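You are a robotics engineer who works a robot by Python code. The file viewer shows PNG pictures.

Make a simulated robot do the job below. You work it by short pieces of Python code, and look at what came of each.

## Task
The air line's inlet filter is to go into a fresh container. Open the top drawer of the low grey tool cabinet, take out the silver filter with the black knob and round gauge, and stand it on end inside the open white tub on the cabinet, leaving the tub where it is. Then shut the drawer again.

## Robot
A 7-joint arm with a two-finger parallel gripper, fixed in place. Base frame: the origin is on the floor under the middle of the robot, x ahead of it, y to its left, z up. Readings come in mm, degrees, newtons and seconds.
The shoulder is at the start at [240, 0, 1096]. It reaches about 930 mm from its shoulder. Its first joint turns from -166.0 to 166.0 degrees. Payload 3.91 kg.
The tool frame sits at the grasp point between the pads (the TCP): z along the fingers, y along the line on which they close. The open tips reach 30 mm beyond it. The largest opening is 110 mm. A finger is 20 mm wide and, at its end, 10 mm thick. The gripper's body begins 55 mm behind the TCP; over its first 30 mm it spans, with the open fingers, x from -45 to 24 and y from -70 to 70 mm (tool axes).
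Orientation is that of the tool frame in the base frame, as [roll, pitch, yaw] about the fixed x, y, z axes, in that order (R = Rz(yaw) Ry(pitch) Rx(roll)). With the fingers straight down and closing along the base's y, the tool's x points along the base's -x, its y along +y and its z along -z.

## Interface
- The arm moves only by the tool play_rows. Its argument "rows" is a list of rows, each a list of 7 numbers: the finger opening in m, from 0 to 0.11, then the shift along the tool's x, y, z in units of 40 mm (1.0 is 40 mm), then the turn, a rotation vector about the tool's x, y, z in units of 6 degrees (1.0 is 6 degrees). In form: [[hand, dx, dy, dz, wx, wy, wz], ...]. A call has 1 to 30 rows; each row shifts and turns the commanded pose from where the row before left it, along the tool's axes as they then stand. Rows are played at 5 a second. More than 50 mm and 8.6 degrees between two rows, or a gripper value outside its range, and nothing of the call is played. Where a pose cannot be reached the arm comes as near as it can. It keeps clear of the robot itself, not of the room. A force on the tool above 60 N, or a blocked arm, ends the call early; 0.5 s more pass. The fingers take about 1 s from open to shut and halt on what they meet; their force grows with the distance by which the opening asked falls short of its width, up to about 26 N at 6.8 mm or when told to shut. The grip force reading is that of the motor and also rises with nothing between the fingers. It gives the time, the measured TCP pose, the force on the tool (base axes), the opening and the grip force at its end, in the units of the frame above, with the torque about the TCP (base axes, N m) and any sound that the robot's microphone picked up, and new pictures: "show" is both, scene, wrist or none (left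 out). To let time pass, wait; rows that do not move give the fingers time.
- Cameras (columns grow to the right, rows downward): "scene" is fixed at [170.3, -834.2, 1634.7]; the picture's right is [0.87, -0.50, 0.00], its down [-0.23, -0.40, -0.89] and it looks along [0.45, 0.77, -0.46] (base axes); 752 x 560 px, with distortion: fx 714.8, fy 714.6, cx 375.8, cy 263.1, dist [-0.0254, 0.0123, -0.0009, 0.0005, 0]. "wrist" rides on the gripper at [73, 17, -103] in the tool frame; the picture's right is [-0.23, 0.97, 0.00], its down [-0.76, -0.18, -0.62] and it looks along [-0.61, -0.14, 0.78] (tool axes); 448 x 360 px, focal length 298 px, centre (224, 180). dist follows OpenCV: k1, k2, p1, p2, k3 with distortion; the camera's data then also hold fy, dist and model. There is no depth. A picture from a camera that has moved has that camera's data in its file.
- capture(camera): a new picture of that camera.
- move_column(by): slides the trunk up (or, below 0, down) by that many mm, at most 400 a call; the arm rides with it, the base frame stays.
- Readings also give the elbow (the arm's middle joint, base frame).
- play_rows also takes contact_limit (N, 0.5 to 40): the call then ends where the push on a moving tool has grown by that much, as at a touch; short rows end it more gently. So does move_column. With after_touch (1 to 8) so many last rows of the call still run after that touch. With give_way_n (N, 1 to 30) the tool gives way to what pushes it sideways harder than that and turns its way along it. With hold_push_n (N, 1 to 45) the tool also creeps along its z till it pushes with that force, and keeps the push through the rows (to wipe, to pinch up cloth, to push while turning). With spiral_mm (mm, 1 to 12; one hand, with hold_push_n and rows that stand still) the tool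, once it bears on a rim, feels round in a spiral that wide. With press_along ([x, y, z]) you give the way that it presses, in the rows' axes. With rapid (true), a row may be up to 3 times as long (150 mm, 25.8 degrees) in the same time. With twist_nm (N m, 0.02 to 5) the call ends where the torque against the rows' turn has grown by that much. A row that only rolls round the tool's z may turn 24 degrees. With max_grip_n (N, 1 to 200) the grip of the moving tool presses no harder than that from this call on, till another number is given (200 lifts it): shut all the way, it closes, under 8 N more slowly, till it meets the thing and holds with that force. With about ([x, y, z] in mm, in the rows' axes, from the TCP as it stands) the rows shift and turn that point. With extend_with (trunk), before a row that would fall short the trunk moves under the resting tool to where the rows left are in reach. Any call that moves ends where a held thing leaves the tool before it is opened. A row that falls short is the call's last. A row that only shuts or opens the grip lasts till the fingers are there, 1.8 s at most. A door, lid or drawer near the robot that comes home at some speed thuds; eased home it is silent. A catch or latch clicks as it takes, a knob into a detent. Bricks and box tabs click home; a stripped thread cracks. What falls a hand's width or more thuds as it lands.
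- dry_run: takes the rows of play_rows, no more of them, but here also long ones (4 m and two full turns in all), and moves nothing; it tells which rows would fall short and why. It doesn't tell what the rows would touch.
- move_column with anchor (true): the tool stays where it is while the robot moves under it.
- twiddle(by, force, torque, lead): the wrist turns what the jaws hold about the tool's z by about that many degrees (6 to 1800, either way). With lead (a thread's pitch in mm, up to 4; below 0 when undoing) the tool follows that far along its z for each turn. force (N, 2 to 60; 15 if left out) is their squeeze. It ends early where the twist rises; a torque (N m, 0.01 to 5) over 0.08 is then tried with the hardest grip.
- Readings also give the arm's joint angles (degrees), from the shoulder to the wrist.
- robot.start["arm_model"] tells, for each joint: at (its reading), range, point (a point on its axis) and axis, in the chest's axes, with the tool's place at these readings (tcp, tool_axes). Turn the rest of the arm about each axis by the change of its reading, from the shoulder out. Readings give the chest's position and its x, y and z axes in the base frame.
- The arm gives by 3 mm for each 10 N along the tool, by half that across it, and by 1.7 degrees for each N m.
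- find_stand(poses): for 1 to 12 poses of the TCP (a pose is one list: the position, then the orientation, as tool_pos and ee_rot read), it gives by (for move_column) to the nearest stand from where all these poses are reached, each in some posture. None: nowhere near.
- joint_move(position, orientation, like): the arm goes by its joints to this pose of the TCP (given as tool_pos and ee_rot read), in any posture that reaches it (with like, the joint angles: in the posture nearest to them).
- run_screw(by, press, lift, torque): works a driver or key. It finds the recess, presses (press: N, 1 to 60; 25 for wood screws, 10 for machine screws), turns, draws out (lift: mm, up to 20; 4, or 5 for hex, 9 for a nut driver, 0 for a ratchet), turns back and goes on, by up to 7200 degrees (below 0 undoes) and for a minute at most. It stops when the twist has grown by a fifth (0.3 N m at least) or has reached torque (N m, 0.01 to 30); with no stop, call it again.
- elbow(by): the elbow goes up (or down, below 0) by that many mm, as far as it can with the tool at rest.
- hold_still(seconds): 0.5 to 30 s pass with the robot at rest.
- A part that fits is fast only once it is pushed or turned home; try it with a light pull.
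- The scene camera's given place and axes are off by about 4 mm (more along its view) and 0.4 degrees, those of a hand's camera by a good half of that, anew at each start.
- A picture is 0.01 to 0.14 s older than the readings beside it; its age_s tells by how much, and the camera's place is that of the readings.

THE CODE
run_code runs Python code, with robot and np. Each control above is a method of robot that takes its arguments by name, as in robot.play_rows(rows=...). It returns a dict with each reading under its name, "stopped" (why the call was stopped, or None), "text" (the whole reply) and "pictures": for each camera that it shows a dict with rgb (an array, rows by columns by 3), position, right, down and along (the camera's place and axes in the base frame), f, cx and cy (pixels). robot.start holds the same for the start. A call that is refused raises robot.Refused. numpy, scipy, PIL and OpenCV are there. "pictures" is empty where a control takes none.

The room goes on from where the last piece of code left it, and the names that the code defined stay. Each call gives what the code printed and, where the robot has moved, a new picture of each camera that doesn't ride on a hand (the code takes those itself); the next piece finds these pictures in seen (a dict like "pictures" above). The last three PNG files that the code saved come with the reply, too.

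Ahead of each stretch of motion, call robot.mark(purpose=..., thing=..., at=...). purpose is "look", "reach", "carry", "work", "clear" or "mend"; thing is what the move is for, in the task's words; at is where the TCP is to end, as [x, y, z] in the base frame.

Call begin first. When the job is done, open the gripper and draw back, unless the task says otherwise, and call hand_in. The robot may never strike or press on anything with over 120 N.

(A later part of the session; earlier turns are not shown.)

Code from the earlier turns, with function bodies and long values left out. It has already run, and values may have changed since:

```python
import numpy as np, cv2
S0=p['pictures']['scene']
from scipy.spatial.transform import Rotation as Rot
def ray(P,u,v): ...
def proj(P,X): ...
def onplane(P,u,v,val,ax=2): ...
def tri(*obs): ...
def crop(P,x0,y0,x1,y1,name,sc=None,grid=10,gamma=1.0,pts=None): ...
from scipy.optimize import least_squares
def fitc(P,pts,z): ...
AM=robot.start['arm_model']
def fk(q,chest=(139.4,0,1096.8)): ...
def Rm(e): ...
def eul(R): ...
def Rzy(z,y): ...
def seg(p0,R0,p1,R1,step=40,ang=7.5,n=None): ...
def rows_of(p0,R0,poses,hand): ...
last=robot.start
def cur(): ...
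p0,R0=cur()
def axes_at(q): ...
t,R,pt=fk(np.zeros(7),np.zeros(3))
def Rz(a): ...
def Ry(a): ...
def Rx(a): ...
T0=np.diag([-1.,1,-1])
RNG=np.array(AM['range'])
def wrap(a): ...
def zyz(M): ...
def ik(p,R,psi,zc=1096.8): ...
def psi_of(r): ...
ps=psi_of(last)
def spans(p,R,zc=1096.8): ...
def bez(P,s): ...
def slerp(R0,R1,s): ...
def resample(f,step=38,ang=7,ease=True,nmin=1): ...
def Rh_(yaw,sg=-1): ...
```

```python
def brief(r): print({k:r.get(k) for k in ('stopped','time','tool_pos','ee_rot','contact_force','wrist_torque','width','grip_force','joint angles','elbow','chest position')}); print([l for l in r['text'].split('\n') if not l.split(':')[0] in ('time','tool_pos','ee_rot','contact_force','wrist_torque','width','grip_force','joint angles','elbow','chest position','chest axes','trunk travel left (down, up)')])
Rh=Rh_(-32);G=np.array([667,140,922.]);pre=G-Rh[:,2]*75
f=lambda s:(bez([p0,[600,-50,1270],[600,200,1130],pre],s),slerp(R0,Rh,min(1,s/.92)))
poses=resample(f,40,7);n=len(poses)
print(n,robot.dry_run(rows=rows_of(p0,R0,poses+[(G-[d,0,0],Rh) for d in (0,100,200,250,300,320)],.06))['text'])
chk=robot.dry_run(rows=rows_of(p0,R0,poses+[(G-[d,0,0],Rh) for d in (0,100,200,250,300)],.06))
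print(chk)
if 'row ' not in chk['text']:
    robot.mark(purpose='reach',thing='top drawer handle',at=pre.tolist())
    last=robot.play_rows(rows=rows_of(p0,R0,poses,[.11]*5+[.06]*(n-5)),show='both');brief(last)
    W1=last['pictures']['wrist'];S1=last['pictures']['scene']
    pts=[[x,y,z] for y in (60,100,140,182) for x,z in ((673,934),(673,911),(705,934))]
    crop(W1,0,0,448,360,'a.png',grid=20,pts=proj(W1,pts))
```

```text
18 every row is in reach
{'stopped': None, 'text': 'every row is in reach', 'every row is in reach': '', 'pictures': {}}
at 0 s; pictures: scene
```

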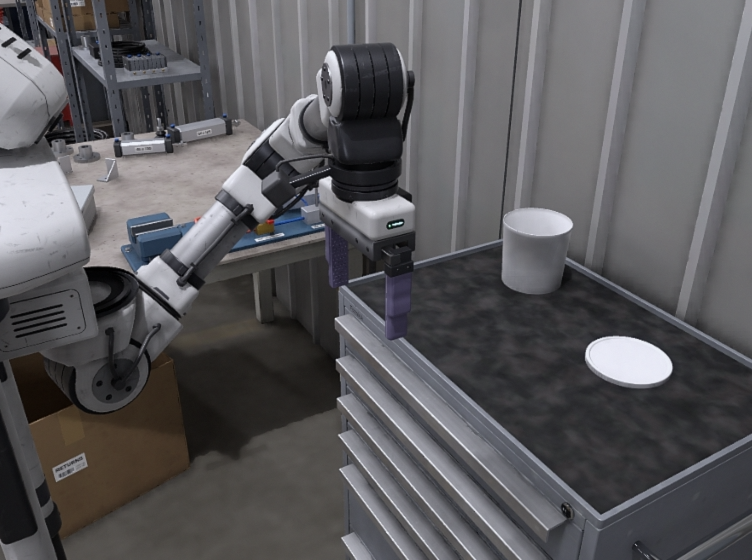

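```python
def okrows(rows): 
    t=robot.dry_run(rows=rows)['text']
    if not t.startswith('every'): print(t)
    return t.startswith('every')
robot.mark(purpose='reach',thing='top drawer handle',at=pre.tolist())
last=robot.play_rows(rows=rows_of(p0,R0,poses,[.11]*5+[.06]*(n-5)),show='both');brief(last)
W1=last['pictures']['wrist'];S1=last['pictures']['scene']
pts=[[x,y,z] for y in (60,100,140,182) for x,z in ((673,934),(673,911),(705,934))]
crop(W1,0,0,448,360,'a.png',grid=20,pts=proj(W1,pts))
```

```text
{'stopped': None, 'time': 4.1, 'tool_pos': [602.8, 178.6, 921.9], 'ee_rot': [-89.6, 0.1, -122.0], 'contact_force': [0.4, -0.9, -0.6], 'wrist_torque': [0.02, 0.0, 0.02], 'width': 60.5, 'grip_force': 0.1, 'joint angles': [-98.7, -0.4, 41.9, 126.6, 90.6, 89.1, 143.8], 'elbow': [260.0, 25.4, 736.4], 'chest position': [139.4, -0.1, 1097.0]}
["joints allow a turn about the tool's z of: [20.0, -310.0]"]
at 4 s; pictures: scene, a.png
```

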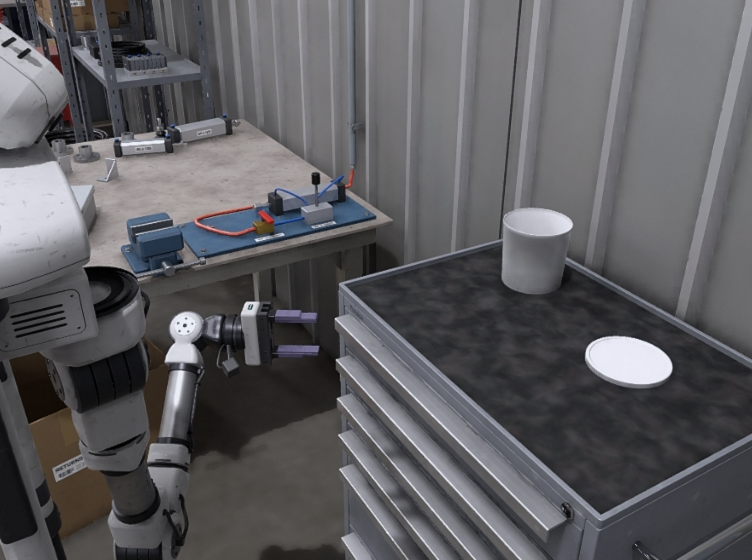

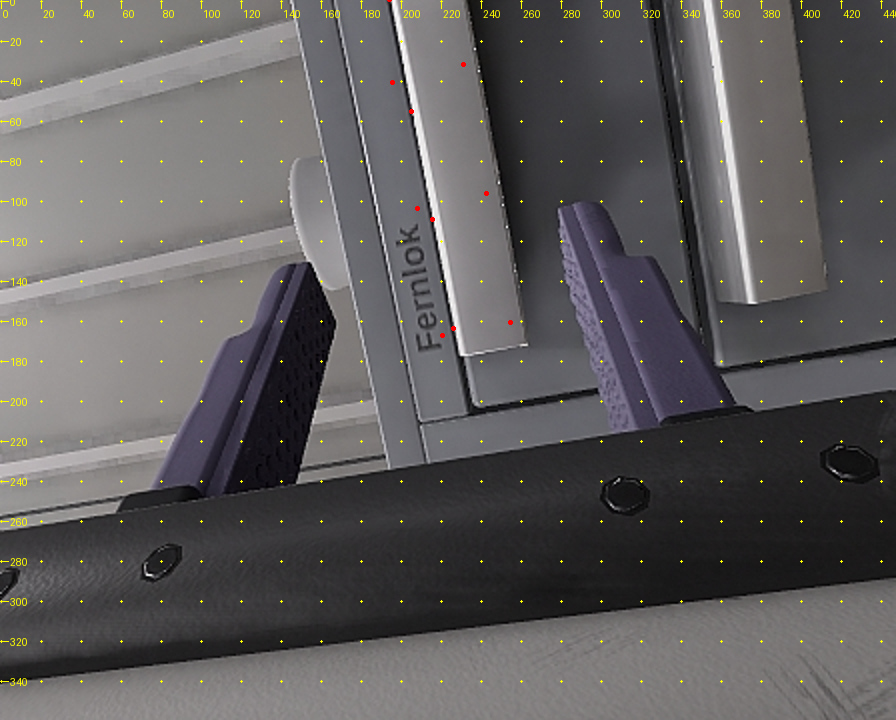

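```python
print('top',tri((S1,334.5,318),(W1,229,177.5)),'bot',tri((S1,334.7,328),(W1,263,172)))
print('2top',tri((S1,335.5,359),(W1,376,151)),'drawer corner',tri((S1,344.3,306),(W1,234,206)))
for u,v in [(229,177.5),(263,172),(194,0),(234,0)]: print(onplane(W1,u,v,674,0).round(1))
print(psi_of(last))
for dx in (0,100,200,250,300):
    p=G-[dx,0,0];print(dx,spans(p,Rh)[3])
    for ps in (150,165,180,-165,-150,-135,-100,-60):
        m,q,E=ik(p,Rh,ps)[3];print('   ',ps,round(m),q.round(),E.round())
```

```text
top (array([674.3, 190.1, 930.2]), [0.2, 0.2]) bot (array([674.4, 190.7, 907.5]), [0.4, 0.4])
2top (array([673.7, 190.4, 836.8]), [0.6, 0.6]) drawer corner (array([707.9, 215.7, 934.2]), [0.9, 0.9])
[674. 190. 930.]
[674.  190.4 907.2]
[674.   75.4 930.3]
[674.   81.7 905.7]
179.40958127871107
0 [[-180, -110], [-100, -35], [140, 175]]
    150 10 [ 36.  27. -94. 125. 113. 105. 150.] [390. -65. 774.]
    165 22 [ 36.  13. -88. 125. 105.  92. 146.] [329. -22. 747.]
    180 22 [-44.   1.  -0. 125.  98.  79. 143.] [271.  31. 738.]
    -165 22 [-125.   13.   88.  125.   92.   66.  142.] [219.  90. 747.]
    -150 22 [-125.   27.   94.  125.   84.   53.  142.] [178. 151. 774.]
    -135 22 [-122.   40.   99.  125.   75.   39.  146.] [149. 211. 817.]
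    -100 6 [-113.   70.  110.  125.   14.   16. -166.] [141. 321. 962.]
    -60 19 [-96. 101. 128. 125. -73.  37. -93.] [ 231.  358. 1145.]
100 [[-155, -110], [-100, -35], [155, 170]]
    150 -3 [  42.   28. -114.  135.  102.  118.  146.] [377. -80. 772.]
    165 11 [  60.   16. -125.  135.   96.  104.  144.] [303. -54. 745.]
    180 -33 [ 122.    8. -180.  135.   90.   90.  143.] [230. -15. 736.]
    -165 -13 [-177.   16.  125.  135.   84.   76.  144.] [163.  33. 745.]
    -150 6 [-158.   28.  114.  135.   77.   63.  147.] [106.  88. 772.]
    -135 12 [-149.   41.  112.  135.   69.   49.  151.] [ 63. 145. 816.]
    -100 0 [-133.   70.  116.  135.   25.   25. -172.] [ 34. 265. 962.]
    -60 12 [-113.  102.  131.  135.  -56.   37.  -99.] [ 124.  339. 1146.]
200 [[-165, -160], [-95, -40]]
    150 -19 [  34.   30. -125.  141.   86.  134.  138.] [392. -67. 776.]
    165 -5 [  57.   20. -141.  141.   82.  120.  140.] [311. -69. 749.]
    180 -33 [102.  15. 180. 141.  78. 106. 142.] [227. -57. 740.]
    -165 6 [148.  20. 141. 141.  74.  92. 146.] [146. -33. 749.]
    -150 -7 [171.  30. 125. 141.  68.  79. 151.] [ 72.   2. 776.]
    -135 -12 [-176.   42.  120.  141.   61.   66.  157.] [ 12.  45. 819.]
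    -100 -3 [-157.   71.  121.  141.   32.   42. -175.] [-55. 161. 963.]
    -60 6 [-134.  101.  133.  141.  -28.   40. -116.] [   9.  275. 1144.]
250 [[-165, -145], [-90, -40]]
    150 -27 [  24.   31. -127.  142.   74.  142.  129.] [403. -42. 777.]
    165 -13 [  47.   21. -143.  142.   73.  128.  135.] [323. -59. 750.]
    180 -33 [ 91.  16. 180. 142.  71. 115. 140.] [238. -64. 741.]
    -165 4 [135.  21. 143. 142.  67. 102. 145.] [154. -57. 750.]
    -150 5 [158.  31. 127. 142.  63.  89. 151.] [ 75. -37. 777.]
    -135 -7 [171.  43. 121. 142.  57.  76. 158.] [  7.  -6. 820.]
    -100 -4 [-168.   71.  122.  142.   34.   53. -176.] [-82.  96. 963.]
    -60 5 [-146.  101.  134.  142.  -14.   46. -126.] [ -42.  223. 1144.]
300 [[-165, -130], [-70, -40], [40, 45]]
    150 -33 [  11.   31. -126.  141.   57.  148.  115.] [407.  -4. 776.]
    165 -21 [  34.   20. -142.  141.   61.  136.  127.] [332. -37. 749.]
    180 -33 [ 79.  15. 180. 141.  62. 123. 136.] [250. -59. 740.]
    -165 4 [125.  20. 142. 141.  60. 111. 143.] [166. -68. 749.]
    -150 6 [148.  31. 126. 141.  57.  99. 151.] [ 85. -64. 776.]
    -135 3 [161.  42. 120. 141.  53.  87. 159.] [ 13. -47. 819.]
    -100 -15 [-179.   71.  121.  141.   34.   64. -176.] [-95.  34. 963.]
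    -60 6 [-157.  101.  133.  141.   -3.   53. -134.] [ -80.  164. 1144.]
at 4 s; pictures: none, as the robot has not moved
```

```python
G=np.array([670,140,918.5]);p,R=cur()
poses=resample(lambda s:(p+(G-p)*s,slerp(R,Rh,s)),25)
full=rows_of(p,R,poses+[(G-[d,0,0],Rh) for d in range(20,321,20)],.06)
print(okrows(full))
robot.mark(purpose='reach',thing='top drawer handle',at=G.tolist())
last=robot.play_rows(rows=rows_of(p,R,poses,.06)+[[0,0,0,0,0,0,0]],show='wrist');brief(last)
crop(last['pictures']['wrist'],0,0,448,360,'a.png',grid=40)
if last['stopped'] is None and 17<last['width']<27:
    robot.mark(purpose='work',thing='top drawer',at=(G-[150,0,0]).tolist())
    last=robot.play_rows(rows=rows_of(G,Rh,[(G-[d,0,0],Rh) for d in (3,7,12,18,26,38,54,74,96,118,138,150)],0),show='both');brief(last)
    crop(last['pictures']['wrist'],0,0,448,360,'b.png',grid=40)
```

```text
True
{'stopped': None, 'time': 6.4, 'tool_pos': [672.0, 140.3, 916.6], 'ee_rot': [-90.2, 0.0, -122.2], 'contact_force': [-3.0, -0.8, -5.8], 'wrist_torque': [-0.18, -0.18, 0.01], 'width': 23.7, 'grip_force': 25.9, 'joint angles': [-90.4, 2.3, 47.1, 123.8, 97.3, 77.4, 143.5], 'elbow': [266.2, 36.4, 736.4], 'chest position': [139.9, 0.1, 1096.7]}
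["joints allow a turn about the tool's z of: [30.0, -310.0]"]
{'stopped': None, 'time': 9.2, 'tool_pos': [521.1, 141.0, 916.3], 'ee_rot': [-90.1, 0.0, -122.0], 'contact_force': [2.2, 3.3, -11.6], 'wrist_torque': [-0.16, -0.21, 0.1], 'width': 23.7, 'grip_force': 26.4, 'joint angles': [-101.6, -14.8, 30.6, 137.8, 88.0, 105.5, 143.9], 'elbow': [270.1, -62.7, 738.6], 'chest position': [141.1, -0.4, 1096.0]}
["joints allow a turn about the tool's z of: [30.0, -310.0]"]
at 9 s; pictures: scene, a.png, b.png
```

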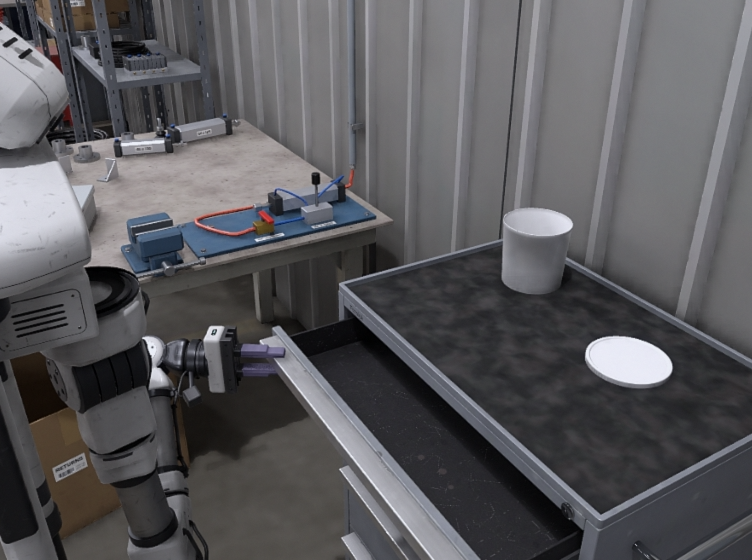

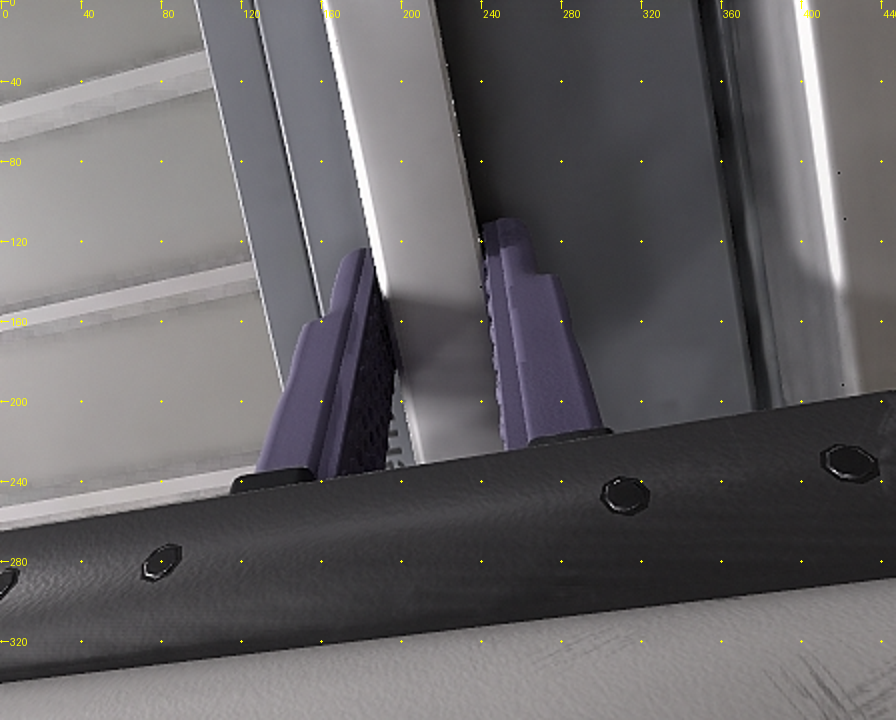

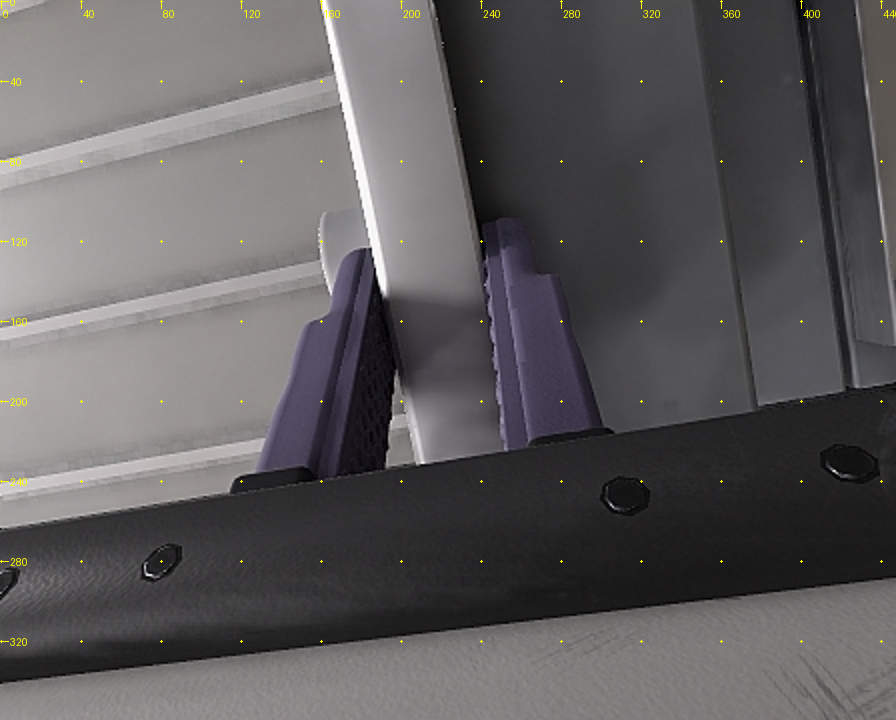

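```python
a=G-[150,0,0]
poses=[(a-[d,0,min(2,d/15)],Rh) for d in (10,28,48,68,86,100,110)]
rows=rows_of(a,Rh,poses,0)
if okrows(rows):
    robot.mark(purpose='work',thing='top drawer',at=poses[-1][0].tolist())
    last=robot.play_rows(rows=rows,show='both');brief(last)
    crop(last['pictures']['scene'],200,280,620,560,'a.png',grid=40,gamma=.7)
```

```text
{'stopped': None, 'time': 10.9, 'tool_pos': [410.9, 140.1, 916.1], 'ee_rot': [-90.0, 0.0, -122.0], 'contact_force': [2.9, 1.0, -1.3], 'wrist_torque': [-0.16, -0.22, -0.08], 'width': 23.7, 'grip_force': 25.7, 'joint angles': [-85.0, -16.5, -5.0, 140.8, 69.6, 115.0, 141.4], 'elbow': [232.8, -71.6, 741.4], 'chest position': [140.7, -0.7, 1096.5]}
["joints allow a turn about the tool's z of: [30.0, -310.0]"]
at 11 s; pictures: scene, a.png
```

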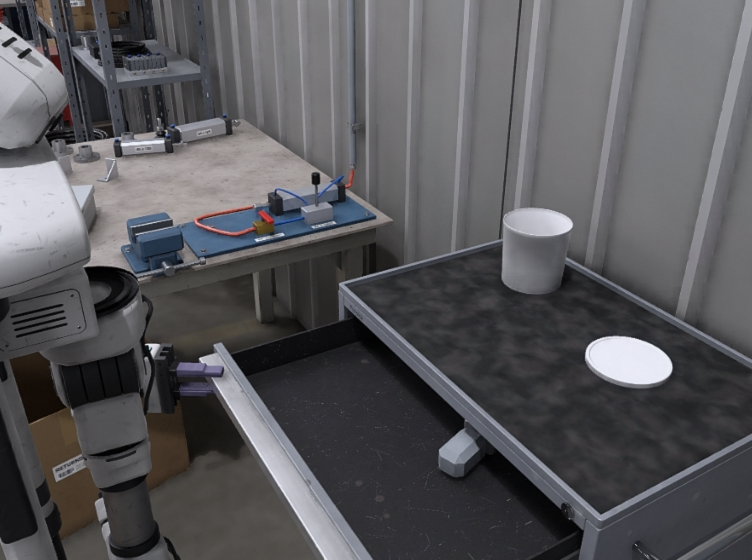

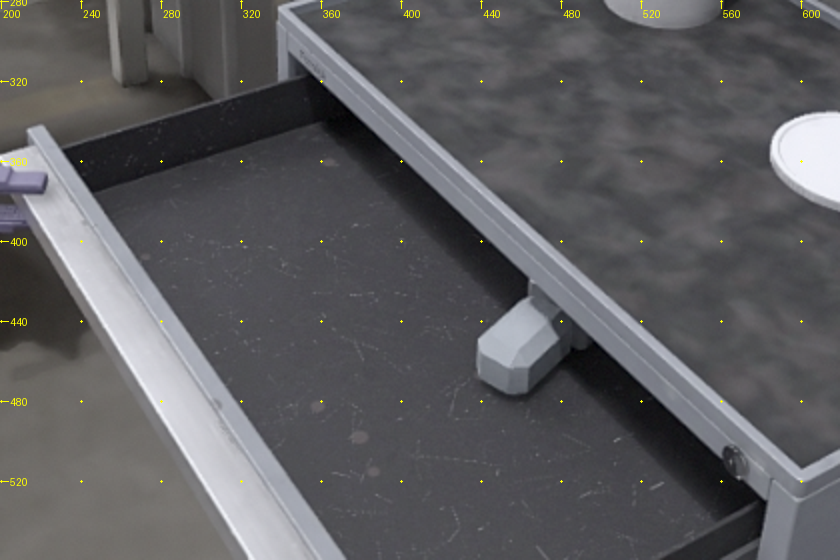

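```python
S2=last['pictures']['scene']
crop(S2,420,400,520,490,'a.png',gamma=.7)
for u,v in [(245,375),(365,339)]: print('floor',onplane(S2,u,v,200,1).round())
for u,v,z in [(447,463,875),(475,440,875),(455,477,852),(492,454,852),(464,421,900)]: print(onplane(S2,u,v,z).round())
a=np.array([410,140,916.5])
print(robot.dry_run(rows=rows_of(a,Rh,[(a-[d,0,0],Rh) for d in range(10,141,10)],0))['text'])
print(psi_of(last))
for zc in (1096.8,1166):
  for dx in (300,320,340,360,380):
    print(zc,dx,spans([670-dx,140,916.5],Rh,zc)[3],spans([670-dx,140,916.5],Rh,zc)[1])
crop(S2,0,240,300,560,'b.png',gamma=.7,grid=20)
```

```text
floor [495. 200. 859.]
floor [744. 200. 855.]
[ 671. -183.  875.]
[ 738. -163.  875.]
[ 679. -194.  852.]
[ 759. -182.  852.]
[ 732. -141.  900.]
would fall short: row 7, 8, 9, 10, 11, 12, 13, 14 (row 7: the arm would meet the robot's body; short by 4.0 mm and 0.0 degrees; no clear posture reaches the last pose from here; with extend_with the robot looks for a place from which the rows are in reach)
-178.44511207156583
1096.8 300 [[-165, -135], [-70, -40], [40, 45]] [[-170, -120]]
1096.8 320 [[-165, -125], [-65, -40], [40, 45]] [[-165, -120]]
1096.8 340 [[-160, -120], [-55, -40], [40, 50]] [[-160, -120]]
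1096.8 360 [[-155, -120], [-50, -40], [40, 50]] [[-155, -120]]
1096.8 380 [[-150, -120], [-45, -40], [40, 55]] [[-150, -120]]
1166 300 [[-160, -135], [-75, -50]] [[-160, -135]]
1166 320 [[-155, -135], [-70, -50], [50, 50]] [[-155, -135]]
1166 340 [[-150, -130], [-60, -50], [50, 50]] [[-150, -130]]
1166 360 [[-145, -130], [-55, -50], [50, 55]] [[-145, -130]]
1166 380 [[-145, -130], [-50, -50], [50, 55]] [[-145, -130]]
at 11 s; pictures: scene, a.png, b.png
```

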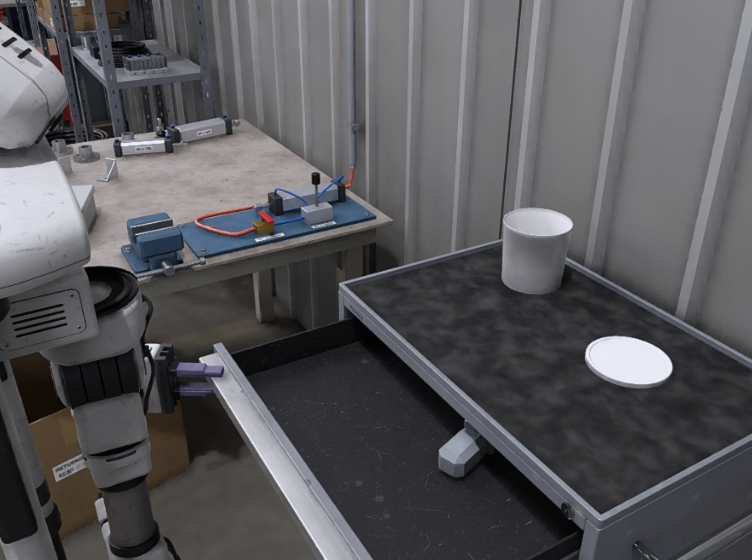

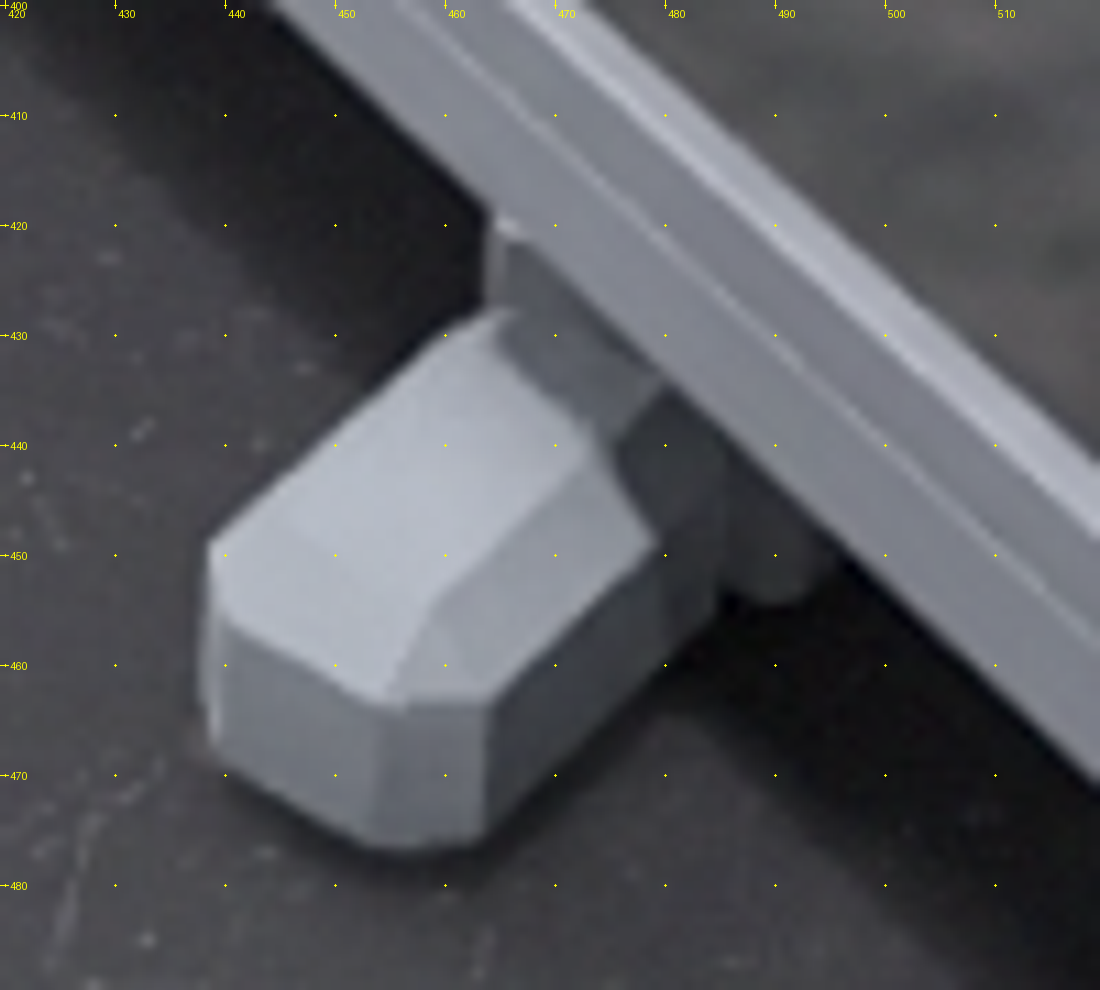

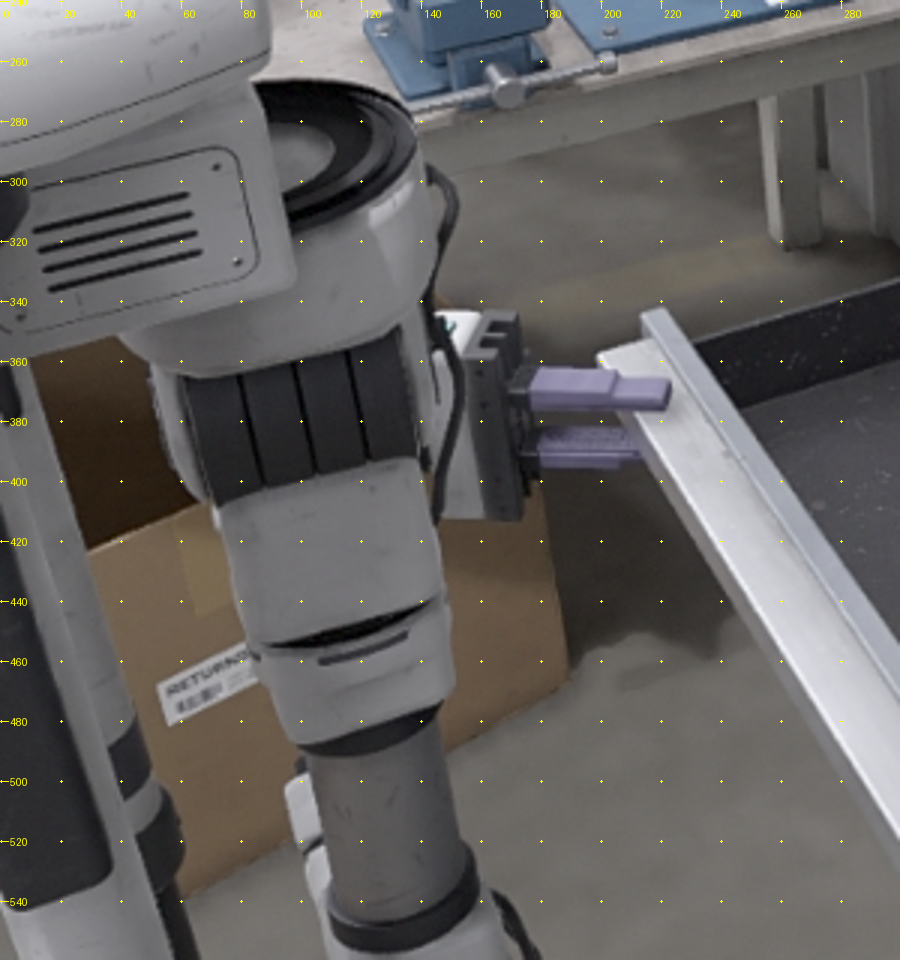

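```python
for more in (50,60):
  b=a-[more,0,0]
  pl=[(a-[d,0,0],Rh) for d in range(10,more+1,10)]
  for off in ([-34,21,0],[-25,60,0],[-10,95,0],[0,110,0]):
    print(more,off,len(pl),robot.dry_run(rows=rows_of(a,Rh,pl+seg(b,Rh,b+off,Rh,20),0.05))['text'])
```

```text
50 [-34, 21, 0] 5 would fall short: row 7 (row 7: the arm would meet the robot's body; short by 20.0 mm and 0.0 degrees; the last pose is in reach with the trunk moved by -50.0 mm; with extend_with the robot looks for a place from which the rows are in reach)
50 [-25, 60, 0] 5 would fall short: row 9 (row 9: the arm would meet the robot's body; short by 9.0 mm and 0.0 degrees; the last pose is in reach with the trunk moved by -50.0 mm; with extend_with the robot looks for a place from which the rows are in reach)
50 [-10, 95, 0] 5 every row is in reach
50 [0, 110, 0] 5 every row is in reach
60 [-34, 21, 0] 6 would fall short: row 7, 8 (row 7: the arm would meet the robot's body; short by 11.0 mm and 0.0 degrees; the last pose is in reach with the trunk moved by -100.0 mm; with extend_with the robot looks for a place from which the rows are in reach)
60 [-25, 60, 0] 6 would fall short: row 8, 9, 10 (row 8: the arm would meet the robot's body; short by 8.0 mm and 0.0 degrees; the last pose is in reach with the trunk moved by -50.0 mm; with extend_with the robot looks for a place from which the rows are in reach)
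60 [-10, 95, 0] 6 every row is in reach
60 [0, 110, 0] 6 would fall short: row 12 (row 12: the arm would meet the robot's body; short by 9.0 mm and 0.0 degrees; the last pose is in reach with the trunk moved by -50.0 mm; with extend_with the robot looks for a place from which the rows are in reach)
at 11 s; pictures: scene
```

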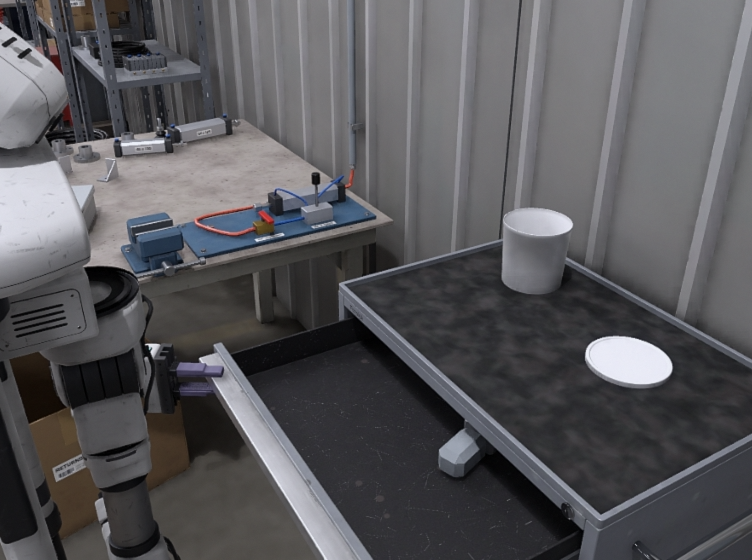

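```python
poses=[(a-[d,0,0],Rh) for d in (10,25,40,55)]
robot.mark(purpose='work',thing='top drawer',at=poses[-1][0].tolist())
last=robot.play_rows(rows=rows_of(a,Rh,poses,0),contact_limit=15,show='both');brief(last)
S3=last['pictures']['scene']
crop(S3,400,400,520,500,'a.png',gamma=.7)
```

```text
{'stopped': None, 'time': 13.5, 'tool_pos': [355.1, 140.4, 916.6], 'ee_rot': [-90.2, -0.2, -122.3], 'contact_force': [4.3, -0.7, -11.6], 'wrist_torque': [-0.11, -0.33, -0.04], 'width': 24.1, 'grip_force': 25.8, 'joint angles': [-62.2, -18.9, -34.8, 140.0, 59.2, 115.1, 142.4], 'elbow': [182.0, -72.0, 748.0], 'chest position': [140.9, -0.5, 1096.0]}
["joints allow a turn about the tool's z of: [30.0, -40.0]"]
at 14 s; pictures: scene, a.png
```

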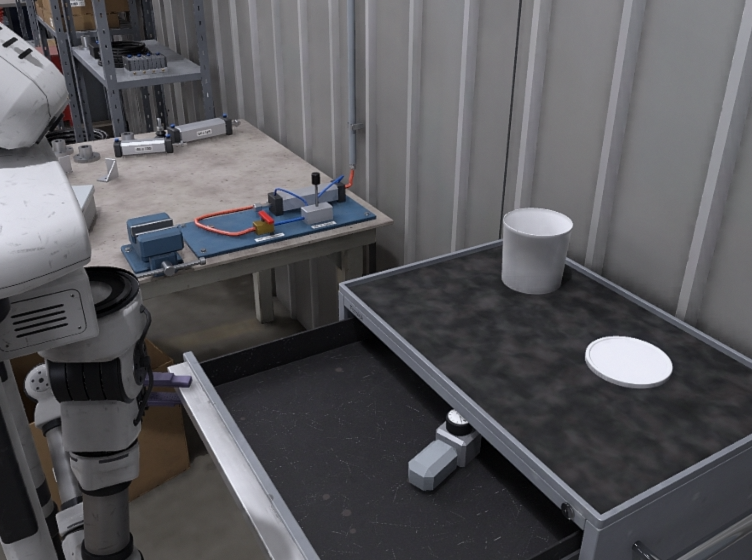

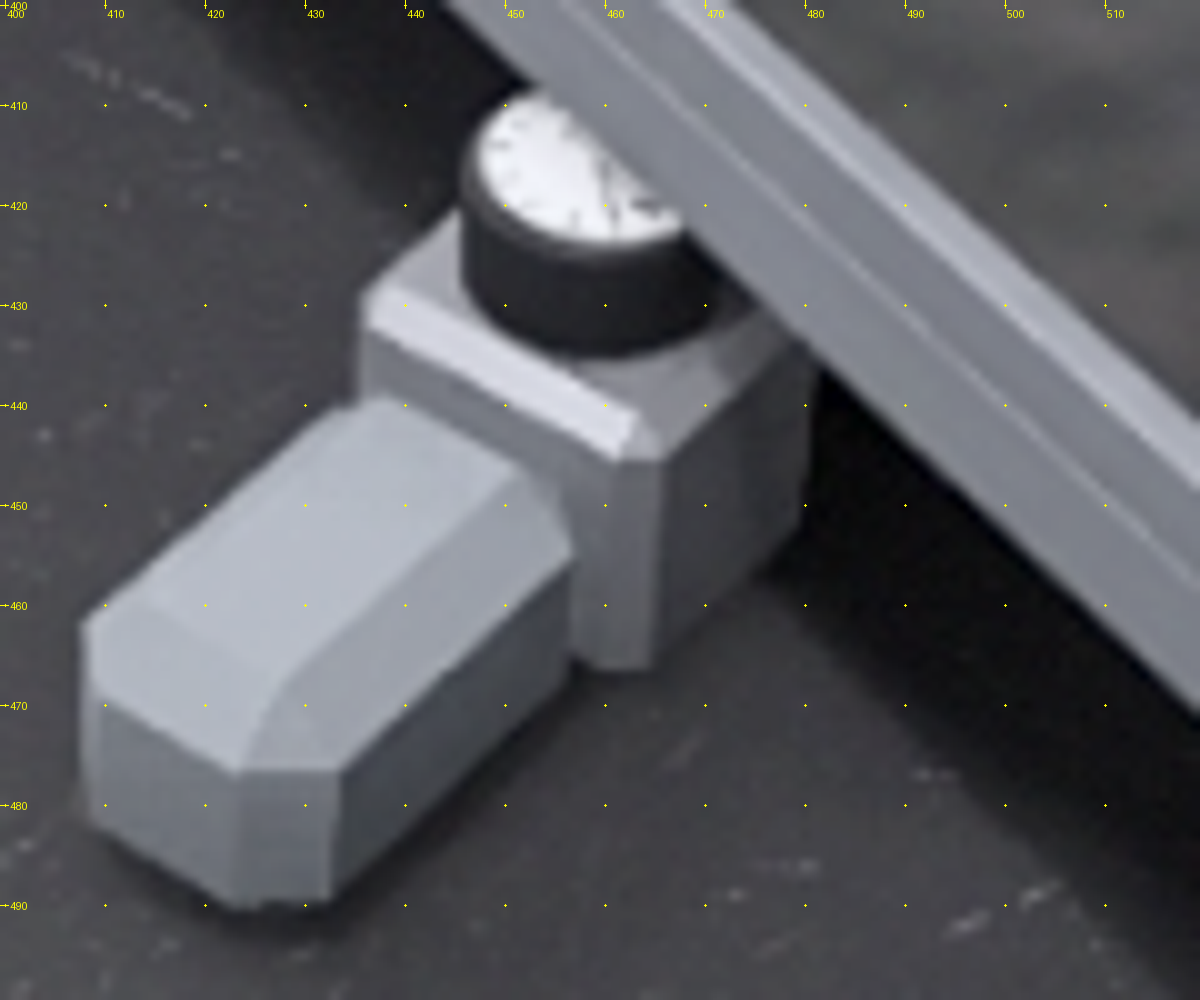

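```python
S2s=dict(S2);S2s['position']=np.array(S2['position'])-[55.8,0,0]
print(tri((S2s,454.3,463.8),(S3,423.5,476.8)),tri((S2s,464,463.3),(S3,433.5,476.5)),tri((S2s,479.2,449),(S3,456.7,454.8)))
zf=856
def vert(P,base,u,v):
    r=least_squares(lambda z:proj(P,[base[0],base[1],z[0]])[0]-[u,v],[880]);return r.x[0].round(1)
A=onplane(S3,464.7,466.3,zf+3);B=onplane(S3,479.7,452,zf+3);print('head side bottom',A.round(1),B.round(1),vert(S3,A,466,445.5))
zt=vert(S3,A,466,445.5)
for n,(u,v,z) in dict(h1=(461.5,445.5,zt),h2=(436.5,432.5,zt),h3=(435.5,429.5,zt),h4=(466,445.5,zt),b1=(456.7,454.8,887),b2=(433.5,476.5,886),b3=(451.5,446.3,897),b4=(428,467.5,897),b5=(423.5,476.8,895),b6=(409.5,469,895),b7=(407.5,462,886),b8=(438.5,439.3,897),b9=(414,460,897),b10=(423,490.3,zf+20)).items(): print(n,onplane(S3,u,v,z).round(1))
print(fitc(S3,[(445.5,427),(449,432.5),(458,435.3),(466,434),(471,430)],zt+3))
for z in (920,925,930): print(z,fitc(S3,[(445.5,417),(449,422),(458,424.8),(466,424),(452,408.3)],z))
```

```text
(array([ 630. , -181.8,  865.8]), [0.2, 0.2]) (array([ 642.8, -189.2,  866.6]), [0.1, 0.1]) (array([882.6,  59.1, 598.4]), [3.6, 3.6])
head side bottom [ 700.8 -188.7  859. ] [ 740.  -174.9  859. ] 900.4
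h1 [ 694.6 -185.1  900.4]
h2 [ 678.7 -142.   900.4]
h3 [ 681.3 -135.5  900.4]
h4 [ 700.4 -188.5  900.4]
b1 [ 685.8 -186.2  887. ]
b2 [ 630.9 -205.3  886. ]
b3 [ 683.  -175.9  897. ]
b4 [ 627.4 -195.6  897. ]
b5 [ 612.7 -206.2  895. ]
b6 [ 603.8 -182.9  895. ]
b7 [ 614.3 -161.2  886. ]
b8 [ 674.9 -153.2  897. ]
b9 [ 618.3 -172.3  897. ]
b10 [ 608.6 -212.1  876. ]
(array([ 713.3, -150.6,   20.1]), np.float64(0.5))
920 (array([ 715.9, -146.4,   20.7]), np.float64(0.4))
925 (array([ 712.1, -151.2,   20.5]), np.float64(0.4))
930 (array([ 708.2, -156. ,   20.4]), np.float64(0.4))
at 14 s; pictures: none, as the robot has not moved
```

```python
from scipy.optimize import lsq_linear
def fk2(q,zc=1096.8):
    S=np.array([240,0,zc]);R1=Rz(-q[0]);R2=R1@Ry(-q[1]);R3=R2@Rz(-q[2]);E=S+R3@[35.3,0,-360];R4=R3@Ry(-q[3]);W=E+R4@[-35.3,0,-360]
    R5=R4@Rz(-q[4]);R6=R5@Ry(-q[5]);R7=R6@Rz(-q[6]);R=R7@T0;p=W+205*R[:,2]
    ax=[-R1[:,2],-R2[:,1],-R3[:,2],-R4[:,1],-R5[:,2],-R6[:,1],-R7[:,2]];pt=[S,S,S,E,W,W,W]
    J=np.array([np.r_[np.cross(a_,p-c)/1000,a_] for a_,c in zip(ax,pt)]).T
    return p,R,J,(S,S+R3@[0,0,-270],E,E+R4@[-35.3,0,-90],W)
def sim(q,poses,wt=np.ones(7),sub=4,zc=1096.8,k=0):
    q=np.array(q,float);out=[];p,R,_,_=fk2(q,zc)
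    for p1,R1 in poses:
        for pp,RR in seg(p,R,p1,R1,n=sub):
            for it in range(2):
                pc,Rc,J,_=fk2(q,zc);e=np.r_[(pp-pc)/1000,Rot.from_matrix(RR@Rc.T).as_rotvec()]
                lo=np.minimum(np.radians(RNG[:,0]-q),-1e-9);hi=np.maximum(np.radians(RNG[:,1]-q),1e-9)
                bias=-k*np.radians(q-RNG.mean(1))
                d=lsq_linear(np.r_[J*300,np.diag(wt)],np.r_[e*300,wt*bias],(lo,hi),method='bvls').x;q=q+np.degrees(d)
        p,R=p1,R1;out.append(q.copy())
    return np.array(out)
f=lambda s:(bez([p0,[600,-50,1270],[600,200,1130],pre],s),slerp(R0,Rh,min(1,s/.92)))
P1=resample(f,40,7)
for k in (0,.002,.005):
    print(k,sim(robot.start['joint angles'],P1,k=k)[-1].round(1),'real [-98.7, -0.4, 41.9, 126.6, 90.6, 89.1, 143.8]')
    print(sim([-90.4, 2.3, 47.1, 123.8, 97.3, 77.4, 143.5],[(G-[d,0,0],Rh) for d in (3,7,12,18,26,38,54,74,96,118,138,150)],k=k)[-1].round(1),'real [-101.6, -14.8, 30.6, 137.8, 88.0, 105.5, 143.9]')
    print(sim([-101.6, -14.8, 30.6, 137.8, 88.0, 105.5, 143.9],[(G-[150+d,0,2],Rh) for d in (10,28,48,68,86,100,110)],k=k)[-1].round(1),'real [-85.0, -16.5, -5.0, 140.8, 69.6, 115.0, 141.4]')
crop(S0,250,130,440,350,'a.png',gamma=.6,grid=20,pts=proj(S0,[p0+R0@np.array(v) for v in ([-45,0,-85],[-45,0,-55],[-24,-70,-55],[24,-70,-55],[24,70,-55],[73,17,-103],[0,-55,30],[0,55,30])]))
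crop(S1,190,280,340,390,'b.png',gamma=.6,grid=20)
```

```text
0 [-7.760e+01 -1.000e-01  2.090e+01  1.266e+02  9.080e+01  8.900e+01
  1.436e+02] real [-98.7, -0.4, 41.9, 126.6, 90.6, 89.1, 143.8]
[-101.1  -14.6   30.2  138.    87.8  105.4  143.5] real [-101.6, -14.8, 30.6, 137.8, 88.0, 105.5, 143.9]
[-85.  -16.5  -5.1 141.   69.6 115.  141.3] real [-85.0, -16.5, -5.0, 140.8, 69.6, 115.0, 141.4]
0.002 [-7.400e+01 -1.000e-01  1.730e+01  1.266e+02  9.080e+01  8.900e+01
  1.436e+02] real [-98.7, -0.4, 41.9, 126.6, 90.6, 89.1, 143.8]
[-88.  -13.2  18.8 138.   86.6 101.9 143.7] real [-101.6, -14.8, 30.6, 137.8, 88.0, 105.5, 143.9]
[-84.9 -16.5  -5.2 141.   69.6 115.  141.3] real [-85.0, -16.5, -5.0, 140.8, 69.6, 115.0, 141.4]
0.005 [-6.980e+01 -1.000e-01  1.310e+01  1.266e+02  9.080e+01  8.900e+01
  1.436e+02] real [-98.7, -0.4, 41.9, 126.6, 90.6, 89.1, 143.8]
[-72.4 -12.5   5.  138.   85.2  98.4 144. ] real [-101.6, -14.8, 30.6, 137.8, 88.0, 105.5, 143.9]
[-84.7 -16.5  -5.3 141.   69.5 114.9 141.3] real [-85.0, -16.5, -5.0, 140.8, 69.6, 115.0, 141.4]
at 14 s; pictures: a.png, b.png
```

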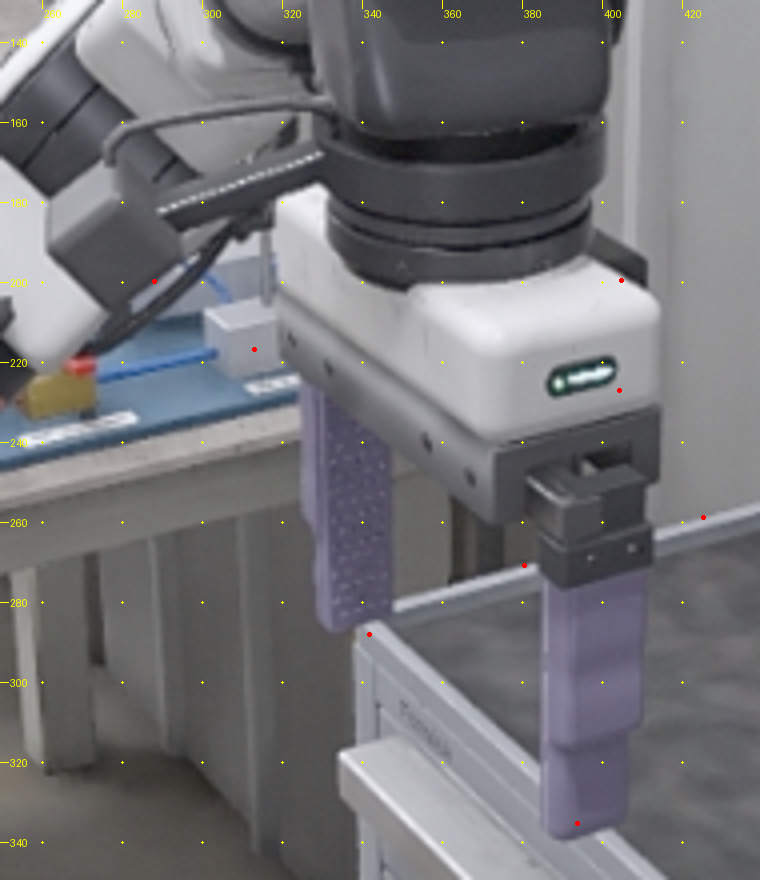

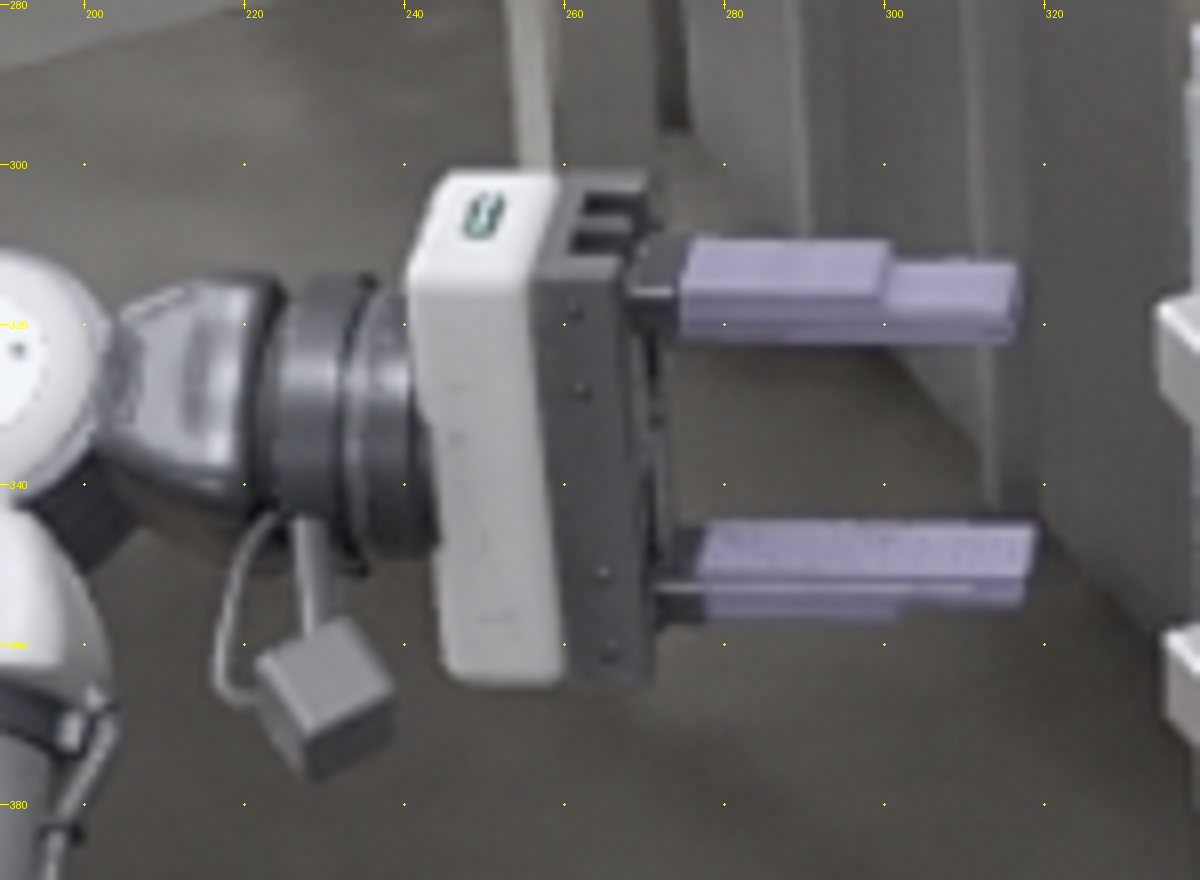

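```python
def boxd(X,lo,hi):
    d=np.maximum(np.array(lo)-X,X-np.array(hi));return np.linalg.norm(np.maximum(d,0),axis=-1)+np.minimum(d.max(-1),0)
def clear(q,hx=359,zc=1096.8):
    p,R,J,(S,U,E,F,W)=fk2(q,zc);X=[];r=[]
    for a_,b_,rr in ((S,U,55),(U,E,58),(E,F,55),(F,W,45),(W,W+70*R[:,2],48)):
        for t in np.linspace(0,1,6): X.append(a_+(b_-a_)*t);r.append(rr)
    X=np.array(X);r=np.array(r)
    return min((boxd(X,[hx,-420,843],[707,217,935])-r).min(),(boxd(X,[706,-440,0],[1165,237,975])-r).min(),(boxd(X,[674,-400,0],[710,195,840])-r).min())
HD=19.5;AX=np.array([np.cos(np.radians(HD)),np.sin(np.radians(HD)),0]);LT=np.array([-AX[1],AX[0],0])
HC=np.array([712.5,-152,880.])
def Rt(head,tilt): return Rz(head)@Ry(-tilt)@T0   # tilt 0: straight down, 90: level
Rg=Rt(HD,0)
qn=np.array(last['joint angles']);pc=np.array([355,140,916.5])
preF=np.array([615,-187,1010.])
def report(Q,poses,hx=359):
    for q,(p,R) in zip(Q,poses):
        pp,RR,_,L=fk2(q);print(p.round(),q.round(),'E',L[2].round(),'cl',round(clear(q,hx)),'err',round(np.linalg.norm(pp-p)))
off=np.array([347,225,918.])
def path1(c1,c2,s0=0.05,s1=.8):
    f=lambda s:(bez([off,c1,c2,preF],s),slerp(Rh,Rg,np.clip((s-s0)/(s1-s0),0,1)))
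    return seg(pc,Rh,off,Rh,30)+resample(f,42,7.5,ease=False)
for c1,c2,s1 in [([340,400,950],[560,250,1200],.8),([340,400,950],[560,250,1200],.5),([340,500,950],[560,350,1250],.5),([340,330,1000],[560,200,1100],.5),([340,330,1000],[560,200,1100],.95)]:
    P=path1(c1,c2,s1=s1);Q=sim(qn,P,sub=2);print(len(P),min(clear(q) for q in Q).round(),Q[-1].round(),fk2(Q[-1])[3][2].round())
report(Q,P)
```

```text
23 -33.0 [ 150.  -66. -108.  121.  103.  115.   77.] [545. 140. 960.]
28 -33.0 [ 150.  -66. -108.  121.  103.  115.   77.] [545. 140. 960.]
31 -33.0 [ 150.  -66. -108.  121.  103.  115.   77.] [545. 140. 960.]
27 -33.0 [ 150.  -66. -108.  121.  103.  115.   77.] [545. 140. 960.]
21 -33.0 [ 150.  -66. -108.  121.  103.  115.   77.] [545. 140. 960.]
[352. 168. 917.] [-53. -15. -44. 136.  59. 115. 141.] E [180. -40. 742.] cl 75 err 0
[350. 197. 918.] [-38. -12. -59. 132.  59. 115. 141.] E [178. -10. 741.] cl 86 err 0
[347. 225. 918.] [-16. -10. -80. 127.  59. 115. 141.] E [175.  18. 741.] cl 91 err 0
[350. 247. 939.] [  12.  -18. -104.  126.   57.  109.  142.] E [132.  58. 757.] cl 107 err 0
[358. 257. 956.] [  22.  -27. -109.  126.   56.  105.  144.] E [ 90.  96. 782.] cl 118 err 0
[371. 260. 972.] [  29.  -34. -113.  127.   57.  102.  144.] E [ 68. 133. 808.] cl 121 err 0
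[387. 257. 988.] [  35.  -41. -115.  129.   58.  100.  143.] E [ 57. 168. 834.] cl 124 err 0
[ 407.  247. 1002.] [  41.  -47. -117.  131.   59.   97.  141.] E [ 53. 203. 863.] cl 128 err 0
[ 429.  232. 1015.] [  47.  -53. -119.  133.   61.   95.  137.] E [ 58. 238. 894.] cl 135 err 0
[ 453.  209. 1026.] [  53.  -60. -120.  136.   63.   93.  132.] E [ 72. 273. 930.] cl 144 err 0
[ 477.  180. 1035.] [  61.  -66. -121.  138.   65.   92.  126.] E [101. 308. 967.] cl 145 err 0
[ 500.  148. 1041.] [  73.  -66. -126.  140.   70.   98.  116.] E [170. 331. 969.] cl 133 err 0
[ 520.  114. 1044.] [  86.  -66. -130.  141.   74.  105.  106.] E [246. 339. 971.] cl 89 err 0
[ 539.   78. 1045.] [ 100.  -66. -132.  140.   77.  112.   97.] E [323. 329. 972.] cl 37 err 0
[ 555.   42. 1045.] [ 109.  -66. -129.  140.   81.  115.   92.] E [373. 312. 971.] cl 8 err 15
[ 569.    4. 1042.] [ 114.  -66. -123.  140.   87.  115.   89.] E [405. 295. 968.] cl -5 err 41
[ 581.  -33. 1038.] [ 121.  -66. -117.  138.   92.  115.   86.] E [438. 272. 965.] cl -11 err 64
[ 592.  -72. 1033.] [ 128.  -66. -112.  134.   96.  115.   84.] E [471. 244. 963.] cl -21 err 83
[ 601. -110. 1026.] [ 135.  -66. -109.  130.   99.  115.   81.] E [501. 211. 961.] cl -32 err 100
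[ 609. -148. 1019.] [ 143.  -66. -107.  125.  101.  115.   79.] E [525. 175. 960.] cl -33 err 104
[ 615. -187. 1010.] [ 150.  -66. -108.  121.  103.  115.   77.] E [545. 140. 960.] cl -33 err 97
at 14 s; pictures: none, as the robot has not moved
```

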